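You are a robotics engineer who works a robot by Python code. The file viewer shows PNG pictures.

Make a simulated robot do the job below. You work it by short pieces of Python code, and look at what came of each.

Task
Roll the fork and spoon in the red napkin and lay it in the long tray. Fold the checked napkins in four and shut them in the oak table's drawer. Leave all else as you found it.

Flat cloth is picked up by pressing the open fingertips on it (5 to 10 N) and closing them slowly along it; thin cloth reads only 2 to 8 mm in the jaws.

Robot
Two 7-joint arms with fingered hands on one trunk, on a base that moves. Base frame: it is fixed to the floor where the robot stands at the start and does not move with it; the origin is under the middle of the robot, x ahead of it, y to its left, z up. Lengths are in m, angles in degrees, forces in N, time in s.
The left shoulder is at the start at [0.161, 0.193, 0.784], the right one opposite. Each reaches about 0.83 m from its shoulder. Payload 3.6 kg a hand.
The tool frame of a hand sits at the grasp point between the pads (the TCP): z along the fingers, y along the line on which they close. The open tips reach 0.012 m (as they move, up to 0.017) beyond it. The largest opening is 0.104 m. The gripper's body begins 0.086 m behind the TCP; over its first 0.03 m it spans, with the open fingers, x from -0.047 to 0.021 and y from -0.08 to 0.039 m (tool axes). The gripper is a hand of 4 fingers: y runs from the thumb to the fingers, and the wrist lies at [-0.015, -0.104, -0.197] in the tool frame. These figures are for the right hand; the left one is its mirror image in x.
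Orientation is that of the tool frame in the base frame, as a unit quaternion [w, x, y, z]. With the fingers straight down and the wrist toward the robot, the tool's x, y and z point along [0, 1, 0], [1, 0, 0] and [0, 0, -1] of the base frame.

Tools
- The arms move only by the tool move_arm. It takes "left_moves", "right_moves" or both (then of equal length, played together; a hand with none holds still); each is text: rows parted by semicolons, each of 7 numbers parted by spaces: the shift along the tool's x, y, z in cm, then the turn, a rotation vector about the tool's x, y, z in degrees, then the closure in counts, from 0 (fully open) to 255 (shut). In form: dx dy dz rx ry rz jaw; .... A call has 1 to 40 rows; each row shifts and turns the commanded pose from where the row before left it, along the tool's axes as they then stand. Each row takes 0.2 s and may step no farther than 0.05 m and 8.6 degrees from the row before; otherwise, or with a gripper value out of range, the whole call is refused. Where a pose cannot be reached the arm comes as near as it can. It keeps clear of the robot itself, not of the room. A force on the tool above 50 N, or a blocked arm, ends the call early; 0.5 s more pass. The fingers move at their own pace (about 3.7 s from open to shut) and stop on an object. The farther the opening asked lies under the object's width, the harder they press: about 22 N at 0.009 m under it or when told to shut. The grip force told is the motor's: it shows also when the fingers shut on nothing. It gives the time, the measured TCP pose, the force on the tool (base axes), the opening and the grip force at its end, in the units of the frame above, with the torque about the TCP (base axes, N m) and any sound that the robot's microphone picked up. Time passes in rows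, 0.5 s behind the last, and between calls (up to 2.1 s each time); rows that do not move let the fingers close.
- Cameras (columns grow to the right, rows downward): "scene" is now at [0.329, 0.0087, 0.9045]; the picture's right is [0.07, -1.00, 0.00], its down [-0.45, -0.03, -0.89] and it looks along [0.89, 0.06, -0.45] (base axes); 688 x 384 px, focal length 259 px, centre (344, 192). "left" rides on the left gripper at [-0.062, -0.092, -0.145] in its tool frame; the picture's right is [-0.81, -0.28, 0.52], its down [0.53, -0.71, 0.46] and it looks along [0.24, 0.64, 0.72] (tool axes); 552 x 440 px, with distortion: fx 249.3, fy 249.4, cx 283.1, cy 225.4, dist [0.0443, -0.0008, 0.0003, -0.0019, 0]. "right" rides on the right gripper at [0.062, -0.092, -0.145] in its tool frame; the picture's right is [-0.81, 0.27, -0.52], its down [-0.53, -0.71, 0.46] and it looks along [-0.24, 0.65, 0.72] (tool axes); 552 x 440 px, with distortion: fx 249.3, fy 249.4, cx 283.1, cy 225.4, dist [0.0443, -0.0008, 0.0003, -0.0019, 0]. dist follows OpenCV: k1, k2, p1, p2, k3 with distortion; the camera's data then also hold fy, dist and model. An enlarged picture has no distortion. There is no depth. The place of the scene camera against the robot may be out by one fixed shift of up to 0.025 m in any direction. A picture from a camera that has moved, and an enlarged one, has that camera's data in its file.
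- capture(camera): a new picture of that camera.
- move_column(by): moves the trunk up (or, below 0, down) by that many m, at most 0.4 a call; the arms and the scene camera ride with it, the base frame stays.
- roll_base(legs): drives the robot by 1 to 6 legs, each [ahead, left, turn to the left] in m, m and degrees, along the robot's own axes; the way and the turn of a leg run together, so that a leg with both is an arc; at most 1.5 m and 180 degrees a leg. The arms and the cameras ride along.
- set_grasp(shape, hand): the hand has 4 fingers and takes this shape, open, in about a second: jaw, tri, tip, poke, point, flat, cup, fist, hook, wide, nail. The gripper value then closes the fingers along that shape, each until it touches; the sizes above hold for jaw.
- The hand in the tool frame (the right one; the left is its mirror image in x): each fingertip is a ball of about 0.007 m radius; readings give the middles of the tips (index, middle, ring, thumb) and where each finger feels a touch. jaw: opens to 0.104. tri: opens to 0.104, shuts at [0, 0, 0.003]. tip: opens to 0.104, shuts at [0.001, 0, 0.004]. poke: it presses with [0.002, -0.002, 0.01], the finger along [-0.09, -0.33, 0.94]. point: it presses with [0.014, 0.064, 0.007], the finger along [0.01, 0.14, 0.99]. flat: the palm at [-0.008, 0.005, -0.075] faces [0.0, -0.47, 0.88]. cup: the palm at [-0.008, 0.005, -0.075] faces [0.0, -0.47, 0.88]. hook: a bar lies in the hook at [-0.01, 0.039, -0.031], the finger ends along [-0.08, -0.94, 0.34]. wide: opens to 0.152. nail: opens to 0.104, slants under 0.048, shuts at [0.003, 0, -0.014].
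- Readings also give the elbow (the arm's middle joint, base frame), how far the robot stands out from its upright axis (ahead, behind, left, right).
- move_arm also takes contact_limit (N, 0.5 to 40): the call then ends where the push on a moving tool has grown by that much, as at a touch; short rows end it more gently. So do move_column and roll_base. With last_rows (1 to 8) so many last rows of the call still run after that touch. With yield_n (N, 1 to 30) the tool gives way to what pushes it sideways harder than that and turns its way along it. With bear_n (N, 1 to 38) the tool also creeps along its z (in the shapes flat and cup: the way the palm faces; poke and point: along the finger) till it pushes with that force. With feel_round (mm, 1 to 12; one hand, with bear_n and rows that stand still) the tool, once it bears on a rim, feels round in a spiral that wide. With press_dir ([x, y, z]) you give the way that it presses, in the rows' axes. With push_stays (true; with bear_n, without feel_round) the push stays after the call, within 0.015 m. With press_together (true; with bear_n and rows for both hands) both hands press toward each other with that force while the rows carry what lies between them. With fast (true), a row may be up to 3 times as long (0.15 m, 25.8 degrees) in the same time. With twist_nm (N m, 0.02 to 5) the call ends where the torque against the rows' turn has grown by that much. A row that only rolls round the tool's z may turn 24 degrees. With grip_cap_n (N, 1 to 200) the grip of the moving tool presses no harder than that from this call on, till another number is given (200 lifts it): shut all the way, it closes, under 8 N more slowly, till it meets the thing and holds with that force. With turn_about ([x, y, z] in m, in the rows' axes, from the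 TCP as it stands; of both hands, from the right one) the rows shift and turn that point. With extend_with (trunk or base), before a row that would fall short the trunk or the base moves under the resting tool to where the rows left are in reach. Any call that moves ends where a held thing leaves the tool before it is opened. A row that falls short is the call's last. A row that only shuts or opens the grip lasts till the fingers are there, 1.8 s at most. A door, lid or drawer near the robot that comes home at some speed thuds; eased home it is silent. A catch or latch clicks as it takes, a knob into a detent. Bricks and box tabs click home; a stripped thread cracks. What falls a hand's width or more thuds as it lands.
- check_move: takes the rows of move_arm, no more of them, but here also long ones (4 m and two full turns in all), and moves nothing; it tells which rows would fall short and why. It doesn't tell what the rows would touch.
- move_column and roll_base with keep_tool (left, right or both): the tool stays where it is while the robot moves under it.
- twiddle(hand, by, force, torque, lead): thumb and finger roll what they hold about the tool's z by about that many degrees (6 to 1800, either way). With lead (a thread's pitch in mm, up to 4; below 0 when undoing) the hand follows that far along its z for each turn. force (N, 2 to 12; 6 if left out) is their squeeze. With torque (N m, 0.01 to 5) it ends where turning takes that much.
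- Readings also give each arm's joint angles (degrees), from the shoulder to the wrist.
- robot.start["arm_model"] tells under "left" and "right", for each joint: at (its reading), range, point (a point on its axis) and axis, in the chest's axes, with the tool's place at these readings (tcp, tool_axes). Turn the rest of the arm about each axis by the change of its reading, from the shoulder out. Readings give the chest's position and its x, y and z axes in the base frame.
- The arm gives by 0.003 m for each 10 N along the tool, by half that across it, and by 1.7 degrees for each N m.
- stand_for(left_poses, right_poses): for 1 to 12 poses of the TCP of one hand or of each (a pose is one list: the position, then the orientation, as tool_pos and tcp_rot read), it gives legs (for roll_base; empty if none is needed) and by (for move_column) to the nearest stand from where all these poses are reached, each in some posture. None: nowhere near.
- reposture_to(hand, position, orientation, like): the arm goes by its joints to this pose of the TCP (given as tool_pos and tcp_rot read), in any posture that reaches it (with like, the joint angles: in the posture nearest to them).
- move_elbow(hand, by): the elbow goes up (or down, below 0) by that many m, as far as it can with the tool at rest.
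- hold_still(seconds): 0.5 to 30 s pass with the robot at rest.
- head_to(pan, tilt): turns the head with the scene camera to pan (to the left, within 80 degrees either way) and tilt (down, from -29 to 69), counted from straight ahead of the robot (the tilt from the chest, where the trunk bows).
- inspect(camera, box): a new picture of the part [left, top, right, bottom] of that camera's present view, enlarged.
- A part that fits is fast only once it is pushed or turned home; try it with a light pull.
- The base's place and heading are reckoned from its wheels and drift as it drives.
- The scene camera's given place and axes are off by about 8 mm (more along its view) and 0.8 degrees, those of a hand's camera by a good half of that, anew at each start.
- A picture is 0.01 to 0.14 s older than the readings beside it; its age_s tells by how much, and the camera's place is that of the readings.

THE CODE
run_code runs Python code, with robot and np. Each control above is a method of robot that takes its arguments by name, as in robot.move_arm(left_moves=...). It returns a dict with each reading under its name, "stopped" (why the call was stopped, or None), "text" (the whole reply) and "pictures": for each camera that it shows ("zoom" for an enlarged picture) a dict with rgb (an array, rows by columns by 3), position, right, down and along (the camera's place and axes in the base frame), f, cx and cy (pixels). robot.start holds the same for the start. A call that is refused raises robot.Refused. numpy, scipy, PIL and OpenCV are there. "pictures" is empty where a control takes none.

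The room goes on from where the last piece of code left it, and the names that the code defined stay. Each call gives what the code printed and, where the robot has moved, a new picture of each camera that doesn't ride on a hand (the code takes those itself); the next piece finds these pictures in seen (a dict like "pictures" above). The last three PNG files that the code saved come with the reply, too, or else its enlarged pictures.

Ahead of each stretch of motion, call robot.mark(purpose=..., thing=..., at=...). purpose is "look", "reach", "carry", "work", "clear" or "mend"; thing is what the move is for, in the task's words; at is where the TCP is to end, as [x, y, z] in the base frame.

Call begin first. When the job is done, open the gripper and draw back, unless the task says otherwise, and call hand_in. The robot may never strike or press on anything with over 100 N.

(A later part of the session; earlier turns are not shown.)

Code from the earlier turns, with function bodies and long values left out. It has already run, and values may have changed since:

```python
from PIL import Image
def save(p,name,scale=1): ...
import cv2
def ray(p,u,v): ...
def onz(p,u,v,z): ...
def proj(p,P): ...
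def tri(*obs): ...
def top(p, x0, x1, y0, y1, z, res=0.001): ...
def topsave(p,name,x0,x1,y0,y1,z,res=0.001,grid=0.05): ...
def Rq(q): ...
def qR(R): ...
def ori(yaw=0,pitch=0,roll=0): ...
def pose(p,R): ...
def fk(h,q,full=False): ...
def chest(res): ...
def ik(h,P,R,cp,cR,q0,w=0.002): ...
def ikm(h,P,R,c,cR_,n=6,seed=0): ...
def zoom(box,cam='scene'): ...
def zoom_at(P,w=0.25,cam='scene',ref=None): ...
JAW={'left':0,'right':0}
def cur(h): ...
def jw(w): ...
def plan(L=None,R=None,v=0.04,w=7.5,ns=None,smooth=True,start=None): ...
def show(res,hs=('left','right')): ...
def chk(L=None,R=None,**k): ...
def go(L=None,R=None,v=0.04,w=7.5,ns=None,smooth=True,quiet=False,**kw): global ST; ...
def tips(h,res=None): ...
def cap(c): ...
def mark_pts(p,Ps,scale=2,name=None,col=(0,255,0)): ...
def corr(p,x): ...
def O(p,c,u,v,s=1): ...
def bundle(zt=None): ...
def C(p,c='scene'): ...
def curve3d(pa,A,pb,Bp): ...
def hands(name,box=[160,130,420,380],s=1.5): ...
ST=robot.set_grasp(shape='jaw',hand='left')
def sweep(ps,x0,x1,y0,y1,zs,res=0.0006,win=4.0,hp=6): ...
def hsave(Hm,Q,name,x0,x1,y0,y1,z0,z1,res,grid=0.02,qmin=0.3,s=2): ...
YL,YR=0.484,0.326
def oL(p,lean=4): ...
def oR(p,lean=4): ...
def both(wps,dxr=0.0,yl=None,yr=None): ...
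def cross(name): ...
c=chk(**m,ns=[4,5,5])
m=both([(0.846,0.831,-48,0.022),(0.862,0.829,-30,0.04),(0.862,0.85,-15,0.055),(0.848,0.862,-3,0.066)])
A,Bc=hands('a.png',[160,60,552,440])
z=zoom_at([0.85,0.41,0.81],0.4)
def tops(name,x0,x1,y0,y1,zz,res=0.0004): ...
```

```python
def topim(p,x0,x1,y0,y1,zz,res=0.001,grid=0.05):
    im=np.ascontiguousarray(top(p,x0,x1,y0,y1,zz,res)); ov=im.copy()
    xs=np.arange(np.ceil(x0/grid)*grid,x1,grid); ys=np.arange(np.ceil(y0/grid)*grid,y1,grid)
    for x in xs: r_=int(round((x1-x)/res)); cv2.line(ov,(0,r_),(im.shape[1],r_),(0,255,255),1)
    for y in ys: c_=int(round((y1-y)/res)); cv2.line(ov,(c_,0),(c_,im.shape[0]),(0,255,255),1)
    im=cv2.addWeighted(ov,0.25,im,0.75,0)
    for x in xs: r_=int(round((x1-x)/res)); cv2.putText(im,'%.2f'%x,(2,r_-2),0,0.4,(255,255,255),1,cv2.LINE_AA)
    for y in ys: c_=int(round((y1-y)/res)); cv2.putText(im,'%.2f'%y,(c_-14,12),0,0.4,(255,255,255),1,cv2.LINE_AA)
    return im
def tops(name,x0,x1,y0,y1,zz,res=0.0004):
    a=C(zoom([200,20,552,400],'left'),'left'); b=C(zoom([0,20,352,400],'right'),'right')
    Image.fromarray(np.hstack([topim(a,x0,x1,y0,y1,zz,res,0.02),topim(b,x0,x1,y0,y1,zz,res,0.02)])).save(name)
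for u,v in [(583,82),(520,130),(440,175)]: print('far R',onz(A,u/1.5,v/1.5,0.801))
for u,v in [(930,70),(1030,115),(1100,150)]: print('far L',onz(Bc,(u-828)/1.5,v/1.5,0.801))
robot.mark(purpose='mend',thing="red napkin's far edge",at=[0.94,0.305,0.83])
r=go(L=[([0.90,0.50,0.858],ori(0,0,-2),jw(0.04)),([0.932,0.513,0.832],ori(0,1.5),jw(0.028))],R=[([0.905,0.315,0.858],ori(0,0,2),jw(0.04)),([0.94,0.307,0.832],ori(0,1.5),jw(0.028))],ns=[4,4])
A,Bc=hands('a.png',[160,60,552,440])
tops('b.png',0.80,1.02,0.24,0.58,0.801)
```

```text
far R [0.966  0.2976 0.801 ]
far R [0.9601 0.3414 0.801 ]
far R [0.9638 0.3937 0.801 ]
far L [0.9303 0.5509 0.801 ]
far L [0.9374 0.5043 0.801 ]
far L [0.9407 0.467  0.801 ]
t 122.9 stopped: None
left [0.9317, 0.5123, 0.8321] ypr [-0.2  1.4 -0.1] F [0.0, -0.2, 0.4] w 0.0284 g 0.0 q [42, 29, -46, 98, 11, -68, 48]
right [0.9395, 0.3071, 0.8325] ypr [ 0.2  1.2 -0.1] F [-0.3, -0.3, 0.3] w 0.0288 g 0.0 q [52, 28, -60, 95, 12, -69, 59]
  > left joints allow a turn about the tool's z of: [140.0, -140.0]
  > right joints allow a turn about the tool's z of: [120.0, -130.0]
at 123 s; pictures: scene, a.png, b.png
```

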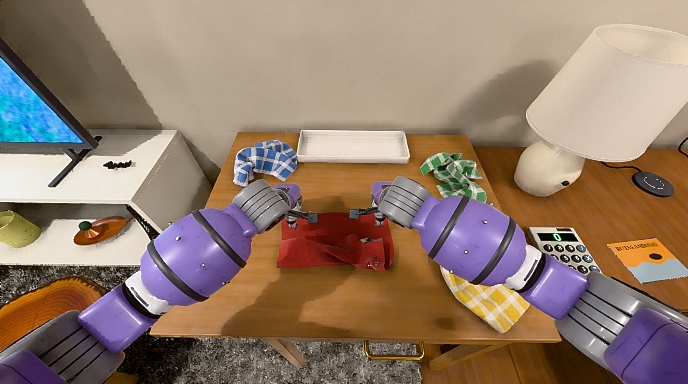

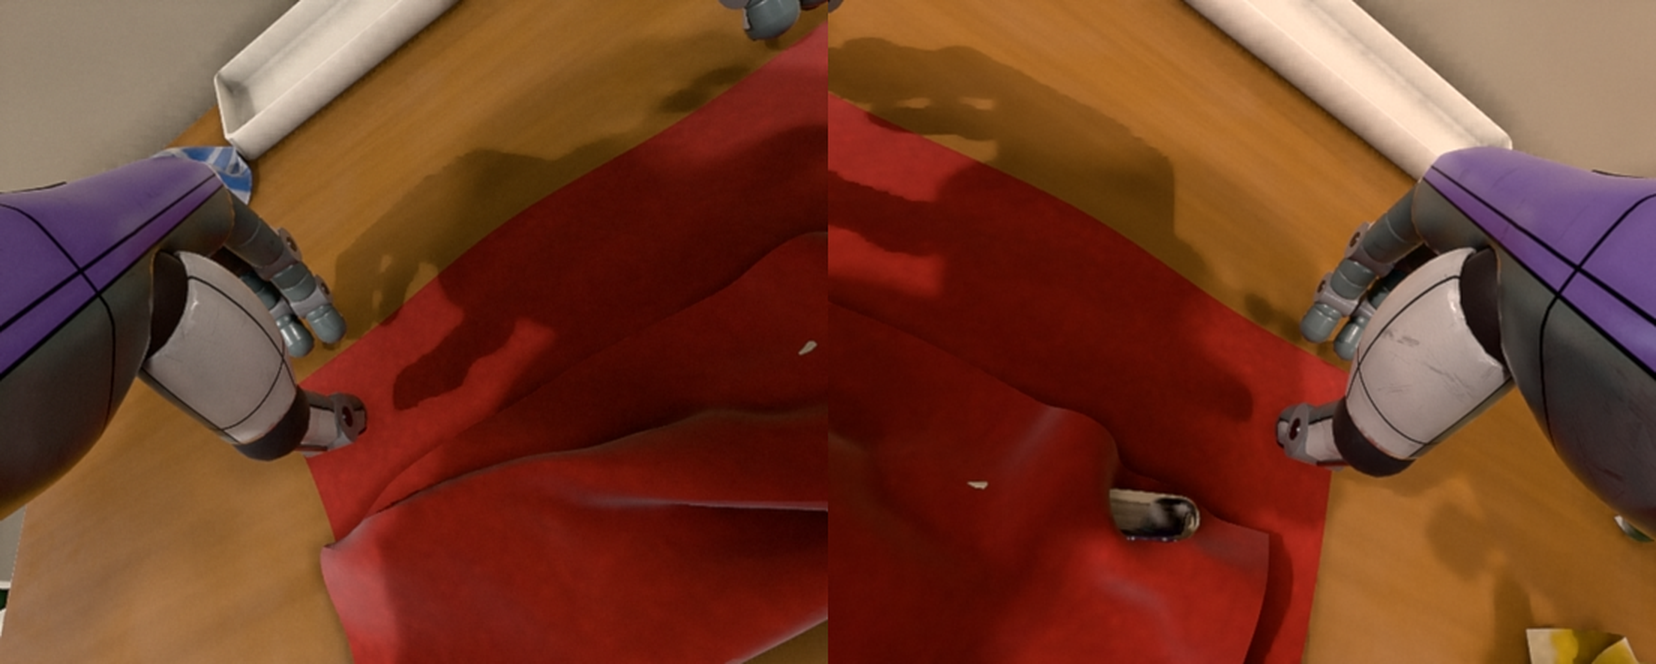

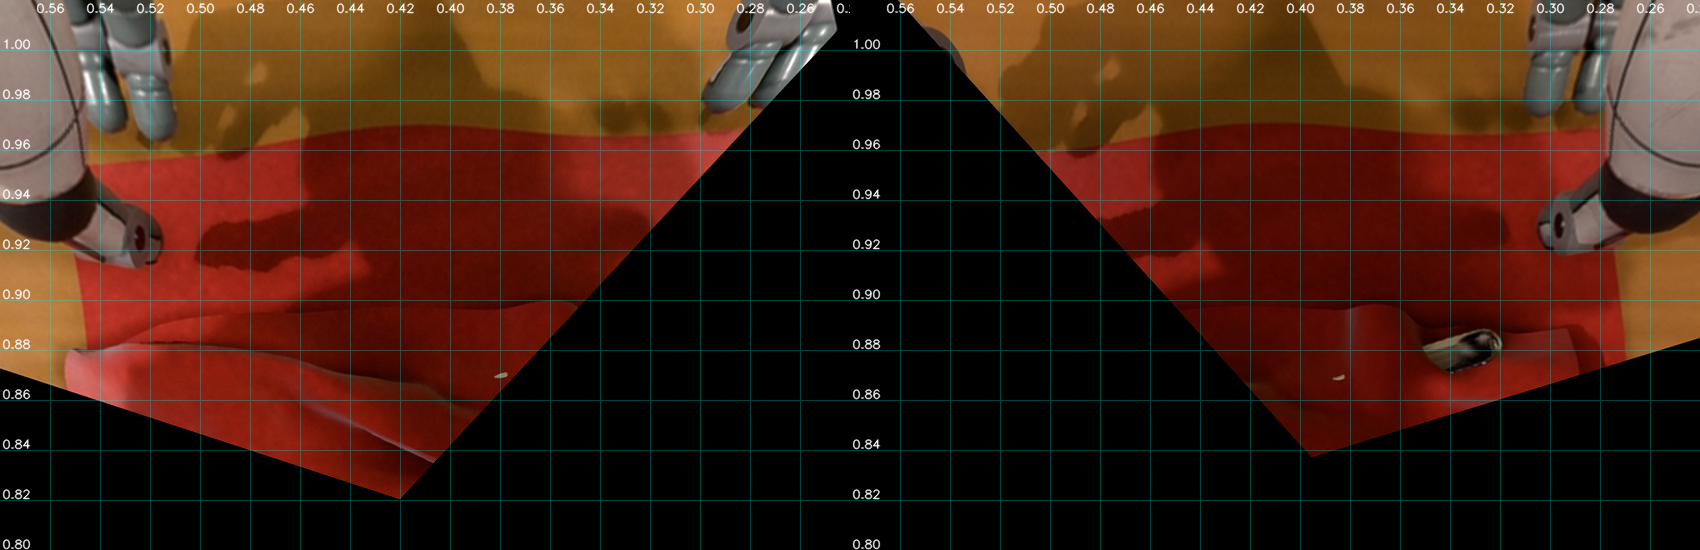

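```python
robot.mark(purpose='reach',thing="red napkin's far edge",at=[0.938,0.307,0.811])
r=go(L=[([0.930,0.513,0.8155],ori(0,1.5))],R=[([0.938,0.307,0.8155],ori(0,1.5))],ns=[3],quiet=True)
r=go(L=[(None,None)],R=[(None,None)],ns=[4],bear_n=10,grip_cap_n=200)
robot.mark(purpose='work',thing="red napkin: pinch its far edge",at=[0.938,0.307,0.811])
r=go(L=[(None,None,255),(None,None)],R=[(None,None,255),(None,None)],ns=[1,2],bear_n=10,smooth=False)
print(ST['left_fingertips'],ST['right_fingertips'])
A,Bc=hands('a.png',[200,170,420,390])
```

```text
t 125.3 stopped: None
left [0.93, 0.5125, 0.8126] ypr [ 0.2  1.5 -0. ] F [-1.3, 0.4, 12.2] w 0.0274 g 0.0 q [41, 28, -46, 95, 9, -65, 48]
right [0.9383, 0.3085, 0.8127] ypr [-0.3  1.5  0.1] F [-1.3, -1.4, 11.2] w 0.0281 g 0.0 q [51, 26, -60, 91, 9, -66, 60]
  > left_mean force: [-0.83, 0.56, 8.4]
  > left_touch: [-, -, -, [-0.0031, -0.0251, 0.0124]]
  > right_mean force: [-1.09, -1.03, 8.2]
  > right_touch: [-, -, -, [0.002, -0.0247, 0.0124]]
  > left joints allow a turn about the tool's z of: [130.0, -130.0]
  > right joints allow a turn about the tool's z of: [110.0, -120.0]
t 127.8 stopped: None
left [0.9301, 0.5128, 0.8123] ypr [ 0.2  1.6 -0. ] F [-2.3, 1.6, 9.0] w 0.0 g 21.7 q [41, 28, -46, 95, 9, -65, 48]
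right [0.9386, 0.3079, 0.8124] ypr [-0.3  1.9  0. ] F [-2.6, -2.7, 10.7] w 0.0 g 22.7 q [50, 26, -60, 91, 9, -66, 60]
  > left_mean force: [-2.1, 1.29, 8.19]
  > right_mean force: [-2.14, -2.07, 8.24]
  > left joints allow a turn about the tool's z of: [130.0, -130.0]
  > right joints allow a turn about the tool's z of: [110.0, -120.0]
[[-0.0071, 0.0019, 0.0041], [0.0078, 0.0005, 0.0037], [0.028, -0.0003, 0.0011], [0.0004, -0.0027, 0.0042]] [[0.0073, 0.0003, 0.0031], [-0.0075, -0.0002, 0.0045], [-0.0277, 0.0006, 0.0006], [-0.0007, -0.005, 0.0029]]
at 128 s; pictures: scene, a.png
```

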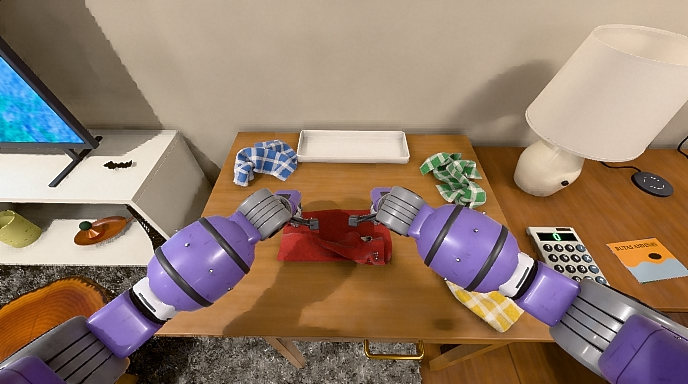

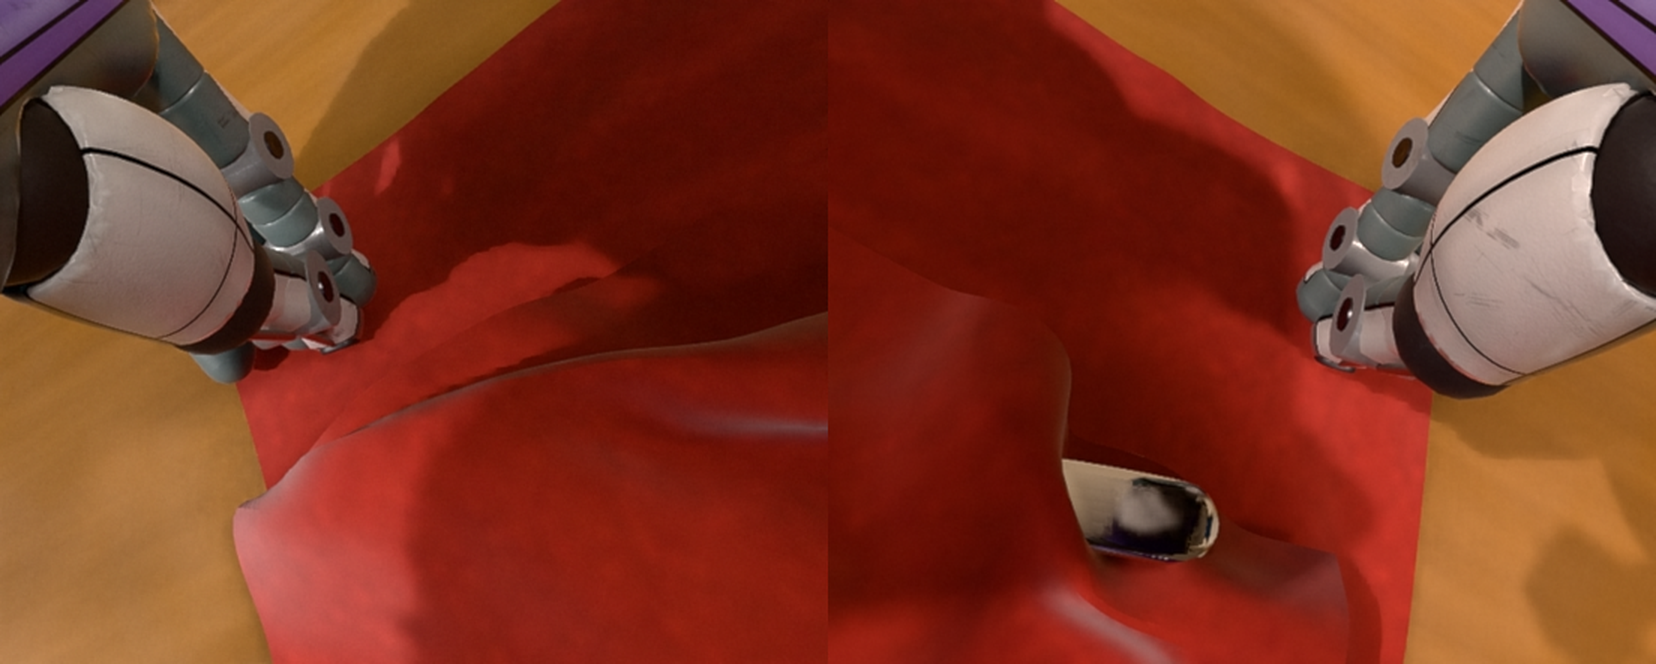

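```python
eL=[onz(A,u/1.5,v/1.5,0.801) for u,v in [(315,192),(400,130),(500,45)]]; eR=[onz(Bc,(u-828)/1.5,v/1.5,0.801) for u,v in [(1370,192),(1260,135),(1150,62)]]; print(eL,eR)
robot.mark(purpose='mend',thing="red napkin's far edge",at=[0.95,0.307,0.811])
xL=eL[0][0]-0.005-0.025; xR=eR[0][0]-0.005-0.025
r=go(L=[([0.932,0.513,0.822],None,jw(0.012)),([xL,0.513,0.822],ori(0,-0.5),jw(0.036)),([xL,0.513,0.8155],None)],R=[([0.94,0.307,0.822],None,jw(0.012)),([xR,0.307,0.822],ori(0,-0.5),jw(0.036)),([xR,0.307,0.8155],None)],ns=[2,4,2],quiet=True)
r=go(L=[(None,None)],R=[(None,None)],ns=[4],bear_n=10,grip_cap_n=200)
print(ST['left_fingertips'],ST['right_fingertips'])
A,Bc=hands('a.png',[200,170,420,390])
def close_slow(hs,force=10,step=0.0035,to=0.0,maxit=6,verbose=True):
    for it in range(maxit):
        w=max(ST[h+'_gripper_width'] for h in hs)
        for h in hs: JAW[h]=max(JAW[h] if it==0 else 0,jw(ST[h+'_gripper_width']))
        n=max(1,int(np.ceil((w-to)/step)))
        m={('L' if h=='left' else 'R'):[(None,None,jw(to)),(None,None)] for h in hs}
        r=go(**m,ns=[n,2],bear_n=force,smooth=False,quiet=True)
        if verbose: print(it,r['stopped'],[(r[h+'_gripper_width'],r[h+'_finger_force'],r[h+'_force'][2],r[h+'_tool_pos'][2]) for h in hs])
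        if not r['stopped']: break
    return r
robot.mark(purpose='work',thing="red napkin: pinch its far edge",at=[float(xR),0.307,0.811])
r=close_slow(['left','right'],to=0.016)
print(ST['left_fingertips'],ST['right_fingertips'])
A,Bc=hands('b.png',[200,170,420,390])
```

```text
[array([0.9688, 0.5092, 0.801 ]), array([0.9707, 0.4798, 0.801 ]), array([0.9765, 0.4456, 0.801 ])] [array([0.9809, 0.3088, 0.801 ]), array([0.9776, 0.3426, 0.801 ]), array([0.9792, 0.3754, 0.801 ])]
t 131.2 stopped: None
left [0.9398, 0.5132, 0.8118] ypr [ 0.2 -0.2  0. ] F [0.3, 0.3, 9.4] w 0.037 g 0.1 q [43, 27, -46, 92, 11, -65, 46]
right [0.9518, 0.3067, 0.8122] ypr [ 0.2 -0.  -0.2] F [-1.5, -2.1, 10.9] w 0.0363 g 0.0 q [53, 25, -59, 87, 13, -66, 56]
  > left_mean force: [0.34, 0.78, 8.52]
  > left_touch: [-, -, -, [-0.0028, -0.0292, 0.0118]]
  > right_mean force: [-0.94, -1.38, 9.15]
  > right_touch: [[0.0099, 0.0255, 0.0114], -, -, -]
  > left joints allow a turn about the tool's z of: [110.0, -110.0]
  > right joints allow a turn about the tool's z of: [100.0, -110.0]
[[-0.0058, 0.0248, 0.0048], [0.0113, 0.025, 0.0039], [0.0272, 0.0263, -0.0003], [0.0001, -0.0258, 0.0033]] [[0.0051, 0.0237, 0.0039], [-0.0102, 0.0251, 0.0042], [-0.0279, 0.0269, 0.0], [-0.0001, -0.0267, 0.003]]
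0 stopped in row 3 (left hand): the held thing left the tool; the commanded pose is now the measured one [(0.0235, 0.0, 4.9, 0.8128), (0.0169, 5.1, 2.2, 0.811)]
1 None [(0.0148, 1.3, 9.8, 0.8107), (0.016, 4.4, 6.8, 0.811)]
[[-0.0064, 0.0107, 0.0035], [0.012, 0.0129, 0.0024], [0.0272, 0.0097, -0.0009], [-0.0016, -0.0093, 0.0006]] [[0.006, 0.0127, 0.002], [-0.011, 0.0131, 0.0032], [-0.0283, 0.0113, 0.0003], [0.001, -0.0089, 0.0013]]
at 135 s; pictures: scene, a.png, b.png
```

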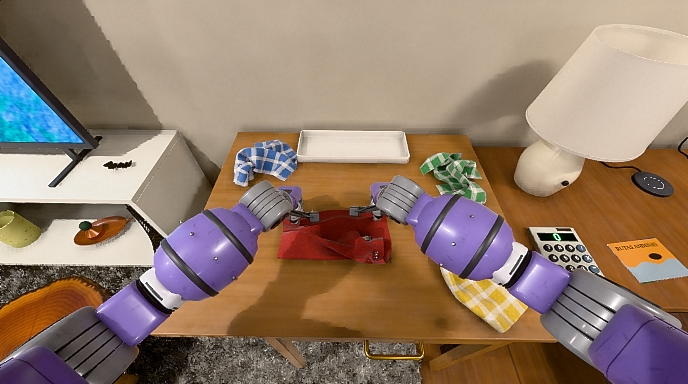

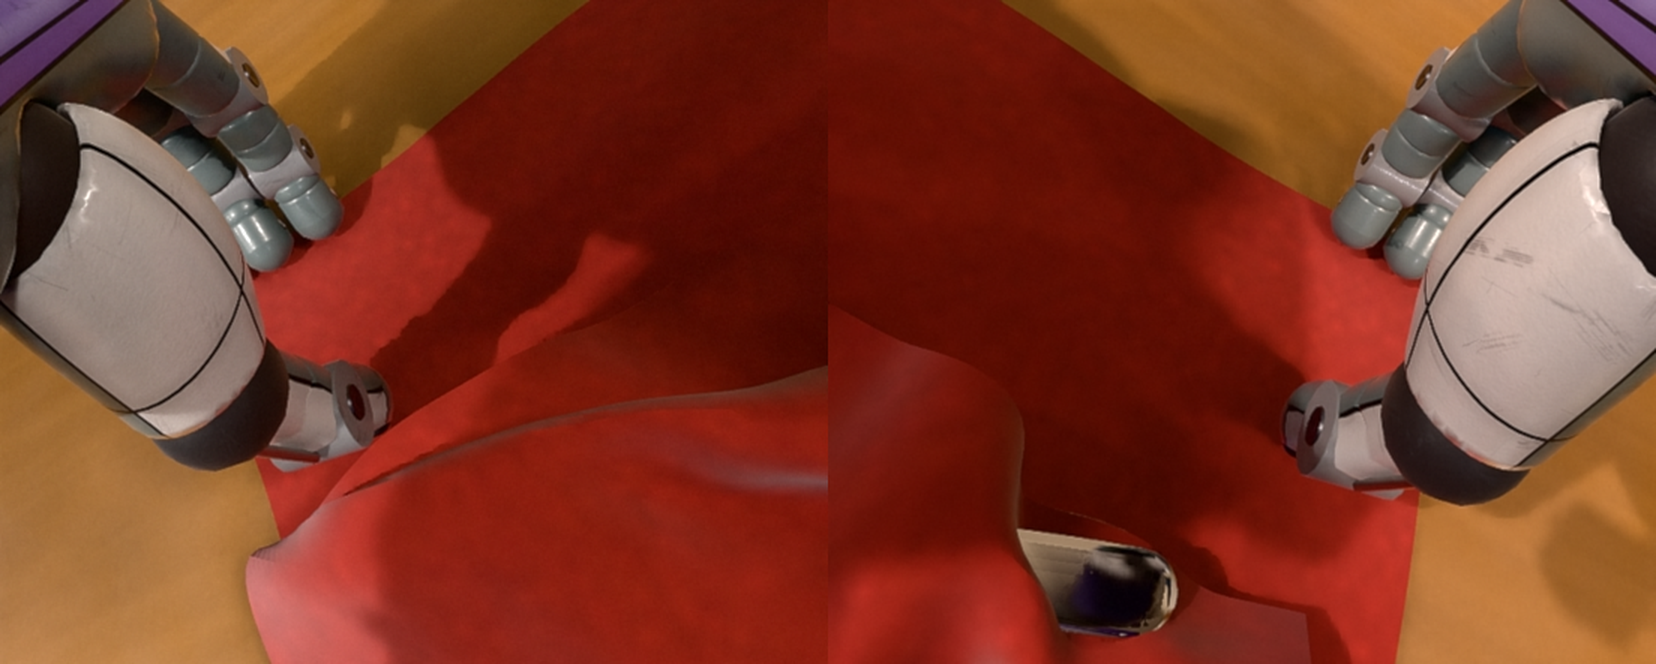

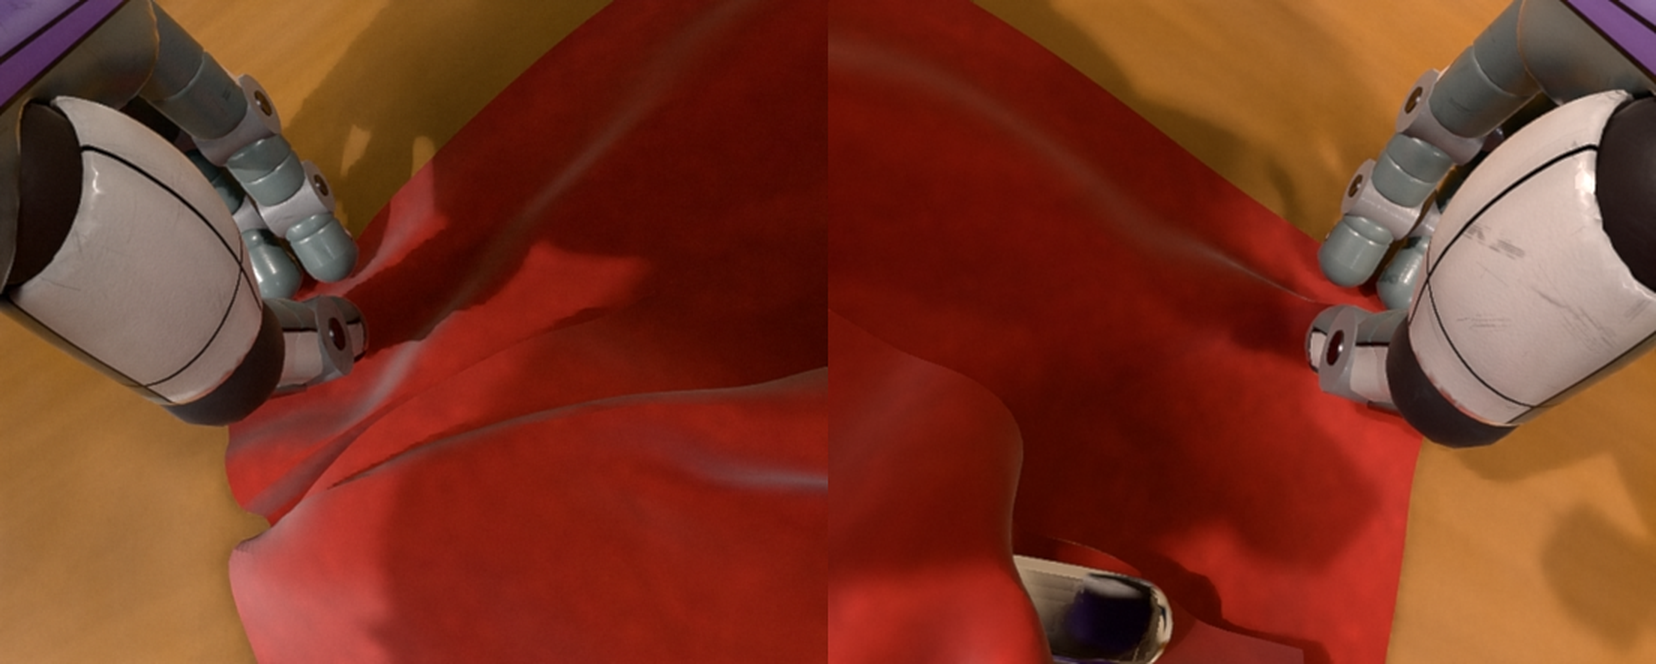

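```python
r=go(L=[(None,None,255),(None,None)],R=[(None,None,255),(None,None)],ns=[1,2],bear_n=10,smooth=False)
print(ST['left_fingertips'],ST['right_fingertips'])
if min(r['left_gripper_width'],r['right_gripper_width'])>0.001:
    robot.mark(purpose='work',thing="red napkin: lift the far edge to gather the fork and spoon",at=[0.895,0.307,0.885])
    r=go(L=[([0.935,0.513,0.832],ori(0,0)),([0.912,0.514,0.865],ori(0,-5)),([0.895,0.514,0.885],ori(0,-8))],R=[([0.945,0.307,0.832],ori(0,0)),([0.916,0.307,0.865],ori(0,-5)),([0.897,0.307,0.885],ori(0,-8))],ns=[3,4,4])
A,Bc=hands('a.png',[160,120,552,440])
z=zoom_at([0.86,0.41,0.82],0.4); save(z,'b.png',2)
```

```text
t 136.8 stopped: None
left [0.9427, 0.5127, 0.8107] ypr [ 0.2  0.5 -0.2] F [0.3, 1.9, 11.3] w 0.0043 g 22.1 q [43, 27, -45, 92, 11, -64, 46]
right [0.9545, 0.308, 0.8104] ypr [0.3 0.2 0.3] F [-0.6, 0.1, 12.1] w 0.0043 g 21.7 q [52, 25, -59, 86, 12, -64, 56]
  > left_mean force: [-0.2, 1.59, 10.48]
  > right_mean force: [-0.19, -1.32, 10.76]
  > left joints allow a turn about the tool's z of: [110.0, -110.0]
  > right joints allow a turn about the tool's z of: [100.0, -100.0]
[[-0.0065, 0.0063, 0.0032], [0.0105, 0.0067, 0.0017], [0.0274, 0.0065, -0.0001], [0.0016, 0.0036, -0.0023]] [[0.0048, 0.0068, 0.0022], [-0.011, 0.0051, 0.0017], [-0.0273, 0.0053, 0.0002], [-0.0004, 0.0014, -0.0012]]
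t 138.1 stopped: stopped in row 4 (left hand): the held thing left the tool; the commanded pose is now the measured one
left [0.931, 0.5134, 0.8306] ypr [ 0.2 -1.2  0.2] F [0.3, -0.4, 0.3] w 0.0 g 7.3 q [43, 28, -45, 97, 13, -70, 46]
right [0.9413, 0.3061, 0.8311] ypr [-0.3 -1.1 -0.5] F [-0.2, -0.2, 0.2] w 0.0013 g 22.0 q [52, 26, -58, 93, 14, -71, 56]
  > left joints allow a turn about the tool's z of: [130.0, -130.0]
  > right joints allow a turn about the tool's z of: [110.0, -120.0]
  > stopped in row 4 (left hand): the held thing left the tool; the commanded pose is now the measured one
at 138 s; pictures: scene, a.png, b.png
```

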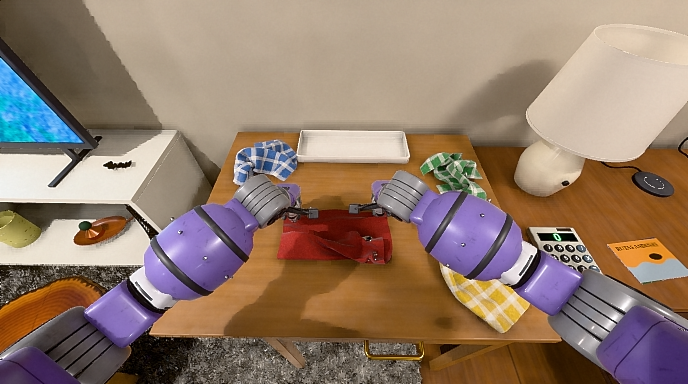

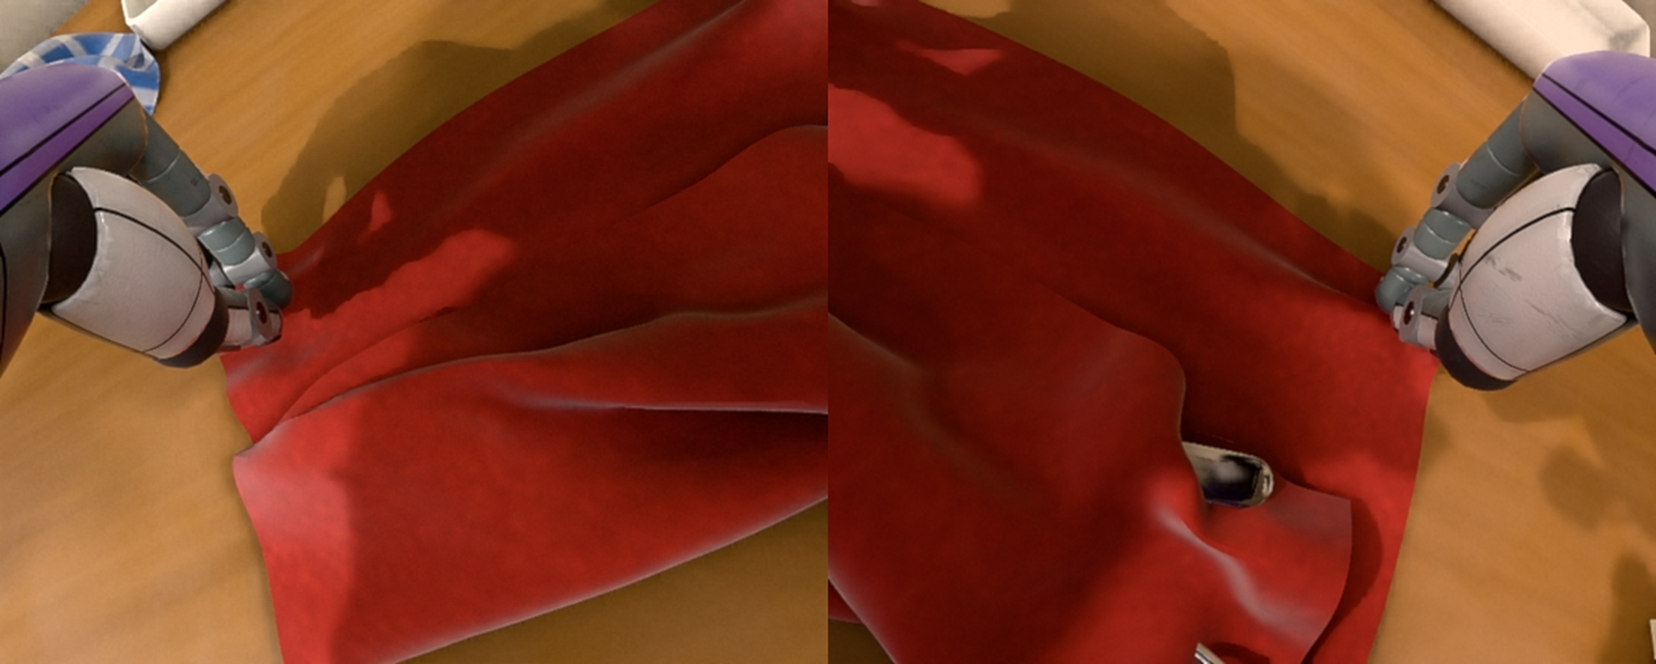

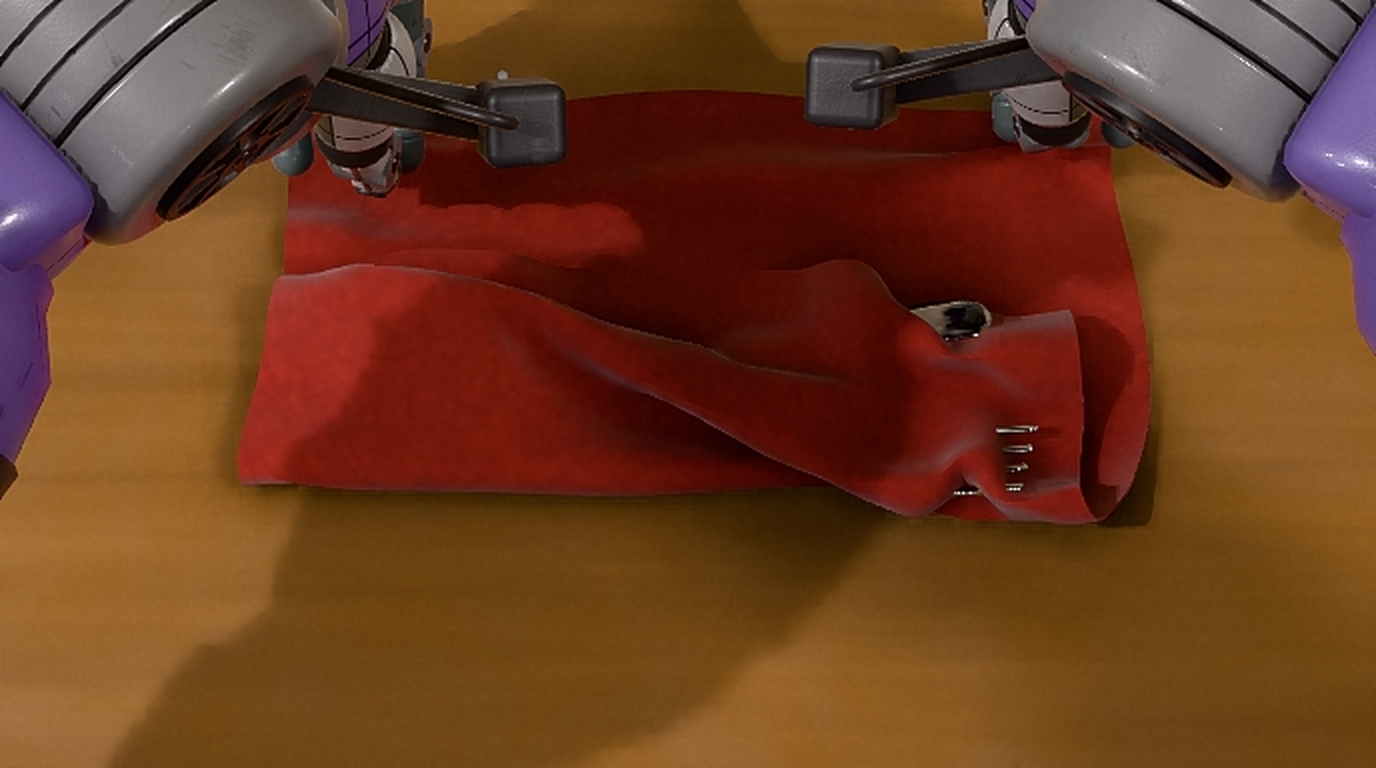

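```python
print([onz(A,u/1.5,v/1.5,0.802) for u,v in [(285,250),(350,205),(440,125),(310,385),(380,335)]])
robot.mark(purpose='mend',thing="red napkin's far edge",at=[0.93,0.517,0.811])
r=go(L=[([0.928,0.517,0.828],ori(0,-0.5),jw(0.044)),([0.928,0.517,0.8165],None)],ns=[6,3],quiet=True)
r=go(L=[(None,None)],ns=[4],bear_n=10)
A,Bc=hands('a.png',[200,170,420,390])
r=close_slow(['left'],to=0.012)
A,Bc=hands('b.png',[200,170,420,390]); print(ST['left_fingertips'])
```

```text
[array([0.9676, 0.5053, 0.802 ]), array([0.969 , 0.4724, 0.802 ]), array([0.9783, 0.4261, 0.802 ]), array([0.9108, 0.5157, 0.802 ]), array([0.9143, 0.485 , 0.802 ])]
t 141.7 stopped: None
left [0.9295, 0.5172, 0.8117] ypr [ 0.2  0.2 -0. ] F [-1.6, 2.1, 13.0] w 0.0437 g 0.0 q [41, 28, -45, 95, 10, -66, 46]
  > left_mean force: [-0.44, 0.98, 7.18]
  > left_touch: [[-0.01, 0.0294, 0.0119], -, -, [-0.0042, -0.0337, 0.0123]]
  > right_mean force: [-0.26, -0.16, 0.14]
  > left joints allow a turn about the tool's z of: [120.0, -120.0]
0 None [(0.0109, 2.0, 11.0, 0.8104)]
[[-0.0053, 0.0091, 0.0023], [0.0107, 0.0093, 0.0023], [0.0268, 0.0077, -0.0002], [-0.0013, -0.0065, 0.0009]]
at 145 s; pictures: scene, a.png, b.png
```

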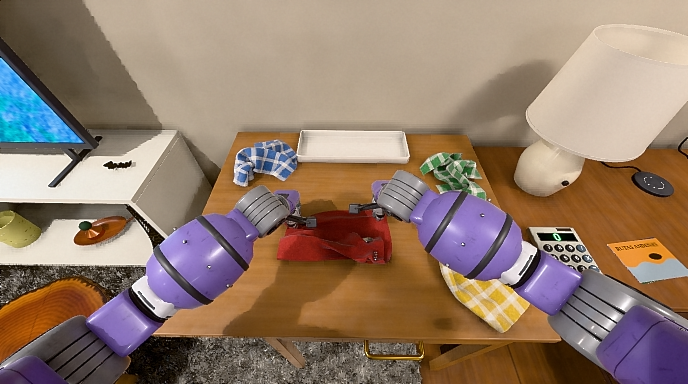

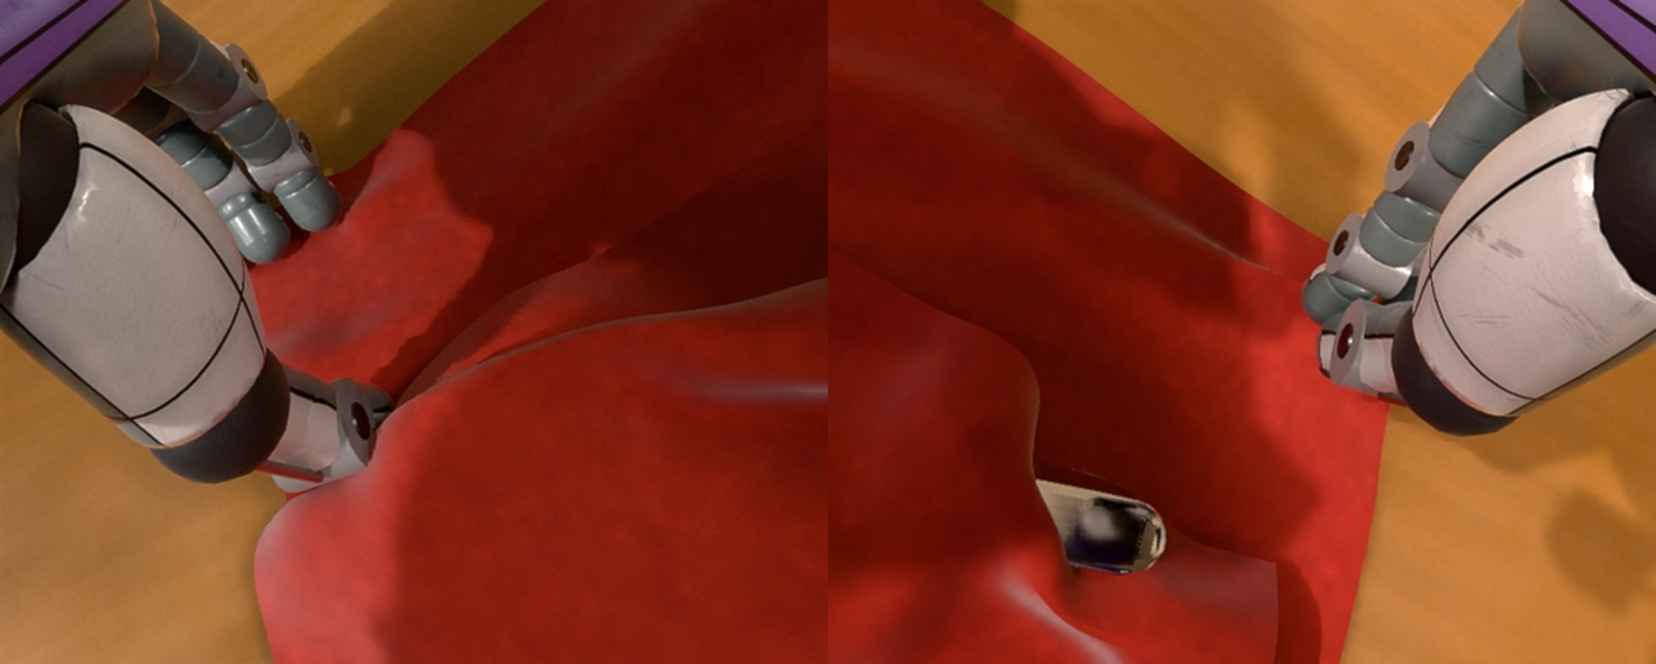

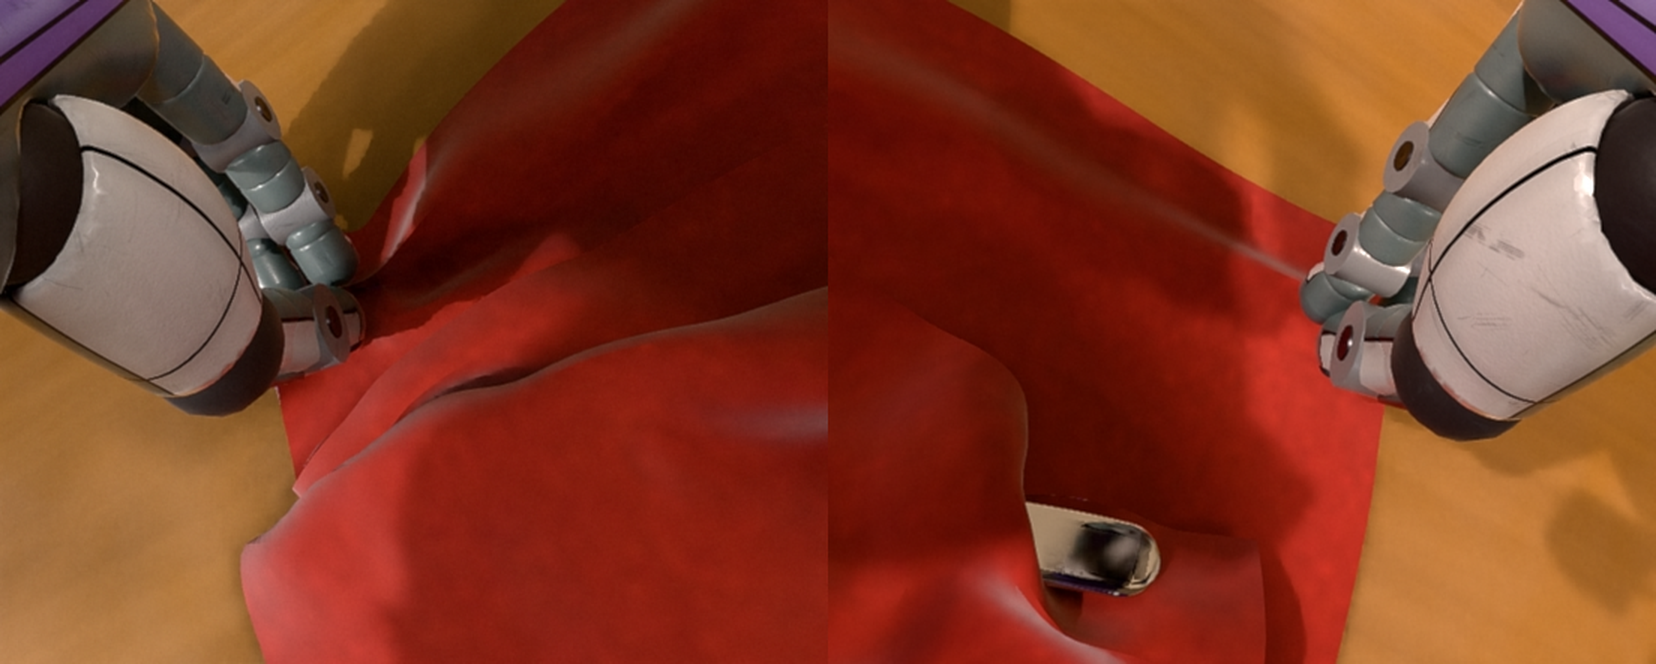

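```python
r=go(L=[(None,None,255),(None,None)],ns=[1,3],bear_n=10,smooth=False)
print(ST['left_fingertips'])
robot.mark(purpose='work',thing="red napkin: lift the far edge to gather the fork and spoon",at=[0.895,0.307,0.885])
pl=cur('left')[0]
r=go(L=[(pl+[0,0,0.008],None),([0.925,0.516,0.835],ori(0,-1)),([0.908,0.515,0.865],ori(0,-5)),([0.895,0.514,0.885],ori(0,-8))],R=[(None,None),([0.938,0.307,0.838],ori(0,-1)),([0.916,0.307,0.865],ori(0,-5)),([0.899,0.307,0.885],ori(0,-8))],ns=[3,3,4,4])
A,Bc=hands('a.png',[160,120,552,440])
z=zoom_at([0.86,0.41,0.82],0.4); save(z,'b.png',2)
```

```text
t 147.2 stopped: None
left [0.9292, 0.5158, 0.811] ypr [ 0.  -0.  -0.2] F [-0.1, -1.5, 10.2] w 0.0041 g 22.0 q [41, 28, -45, 95, 11, -66, 46]
  > left_mean force: [0.33, 0.36, 9.88]
  > left_touch: [[-0.0088, 0.0082, 0.0114], -, -, -]
  > right_mean force: [-0.22, -0.18, 0.15]
  > left joints allow a turn about the tool's z of: [120.0, -120.0]
[[-0.0056, 0.0083, 0.0028], [0.01, 0.0072, 0.0021], [0.0272, 0.0042, 0.0001], [0.0001, -0.0032, 0.0017]]
t 150.6 stopped: None
left [0.8945, 0.5159, 0.8797] ypr [ 0.1 -8.3  0. ] F [-0.2, -0.1, -0.1] w 0.0038 g 21.7 q [44, 30, -41, 108, 21, -86, 44]
right [0.8993, 0.3074, 0.885] ypr [-0.2 -7.8  0.1] F [-0.4, -0.2, 0.1] w 0.0 g 2.9 q [54, 29, -55, 105, 23, -86, 55]
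  > left joints allow a turn about the tool's z of: [160.0, -50.0]
  > right joints allow a turn about the tool's z of: [50.0, -150.0]
at 151 s; pictures: scene, a.png, b.png
```

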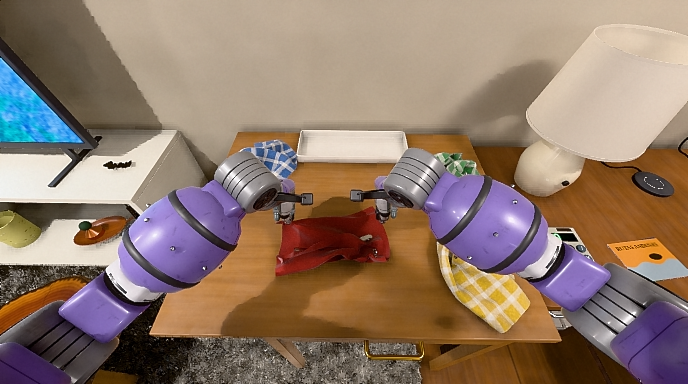

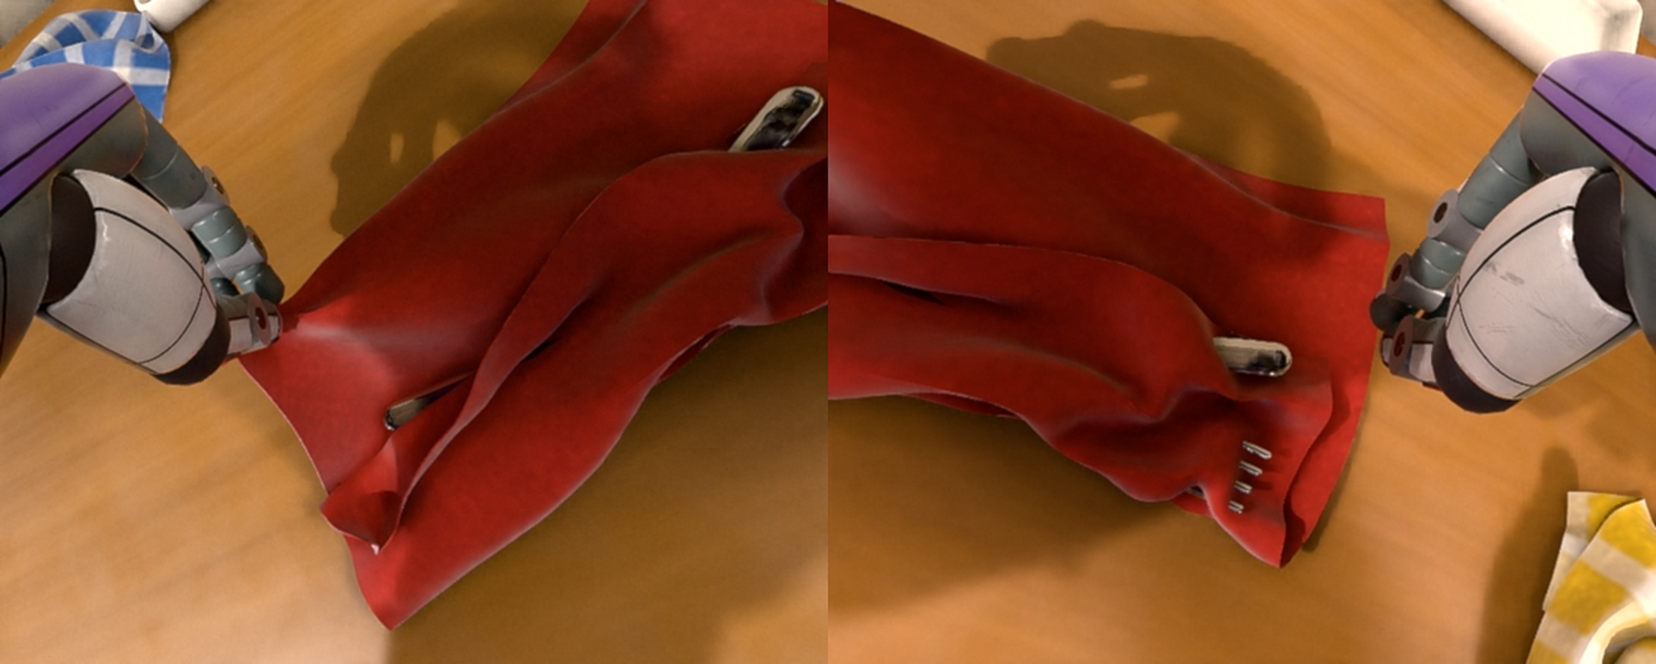

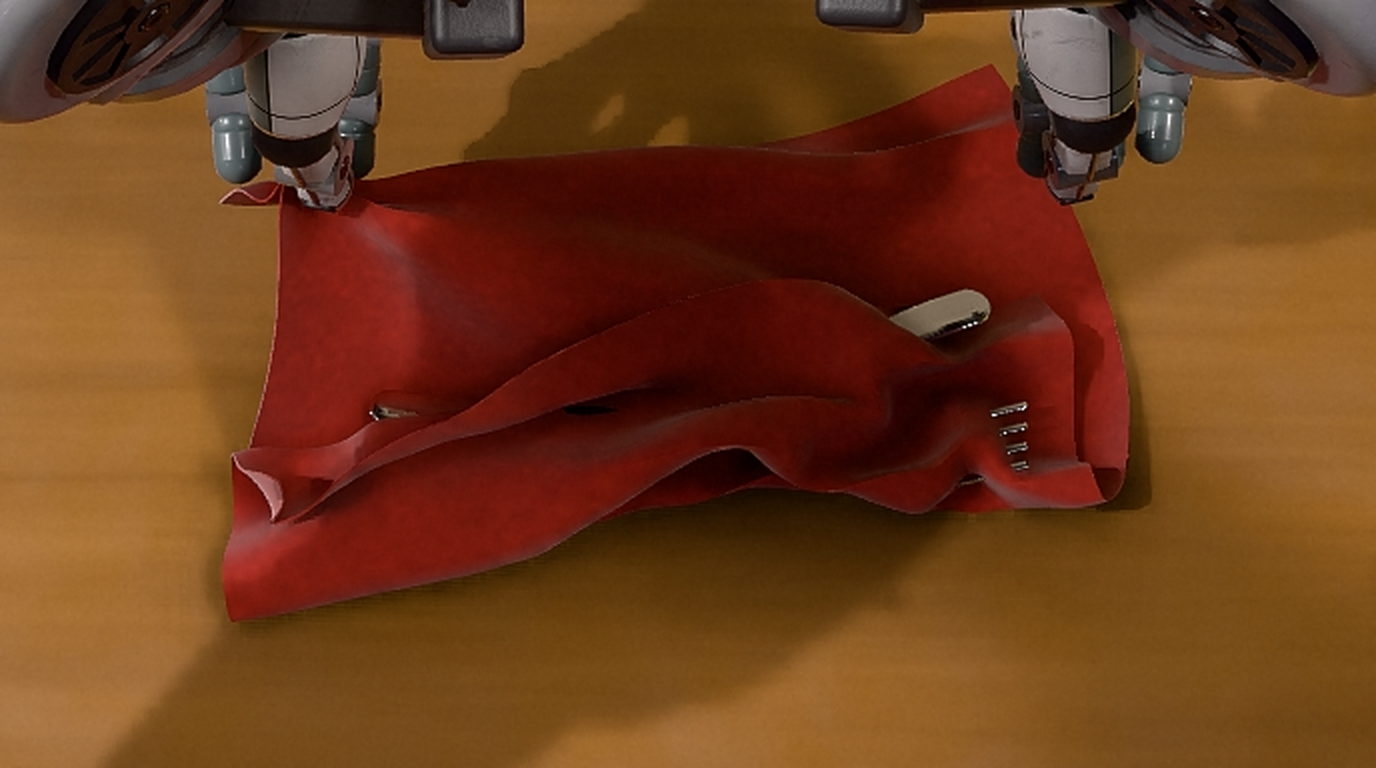

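```python
Z=C(z)
print('corner',tri((Z,993/2,66/2),(Bc,(1384-828)/1.5,198/1.5)),onz(Z,993/2,66/2,0.802))
print('edge',[onz(Z,u/2,v/2,0.803) for u,v in [(900,108),(800,138),(1070,205),(1105,290)]])
print('spoon end',tri((Z,985/2,305/2),(Bc,(1290-828)/1.5,358/1.5),(A,820/1.5,95/1.5)))
print('fork end',tri((Z,373/2,412/2),(A,388/1.5,418/1.5)))
print('tine',tri((Z,1027/2,408/2),(Bc,(1270-828)/1.5,455/1.5)))
robot.mark(purpose='mend',thing="red napkin's far edge",at=[0.935,0.335,0.811])
r=go(R=[([0.92,0.32,0.865],ori(-5,-3),jw(0.035)),([0.934,0.333,0.832],ori(-12,-0.5),jw(0.046))],ns=[4,4])
b=C(zoom([100,120,400,400],'right'),'right'); mark_pts(b,tips('right')-[0,0,0.027],2,'a.png')
```

```text
corner (array([0.9869, 0.3148, 0.8069]), [0.0008, 0.0008]) [0.9896 0.3145 0.802 ]
edge [array([0.9712, 0.3473, 0.803 ]), array([0.9589, 0.3812, 0.803 ]), array([0.9327, 0.2934, 0.803 ]), array([0.9011, 0.2853, 0.803 ])]
spoon end (array([0.885 , 0.3251, 0.8212]), [0.0007, 0.0027, 0.0028])
fork end (array([0.8576, 0.5103, 0.8044]), [0.0007, 0.0007])
tine (array([0.8534, 0.3145, 0.8166]), [0.0007, 0.0007])
t 152.9 stopped: None
right [0.9342, 0.3334, 0.8313] ypr [-11.6  -0.6  -0.1] F [-0.4, -0.3, 0.0] w 0.0451 g 0.0 q [52, 20, -59, 91, 6, -80, 68]
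  > right joints allow a turn about the tool's z of: [100.0, -130.0]
at 153 s; pictures: scene, a.png
```

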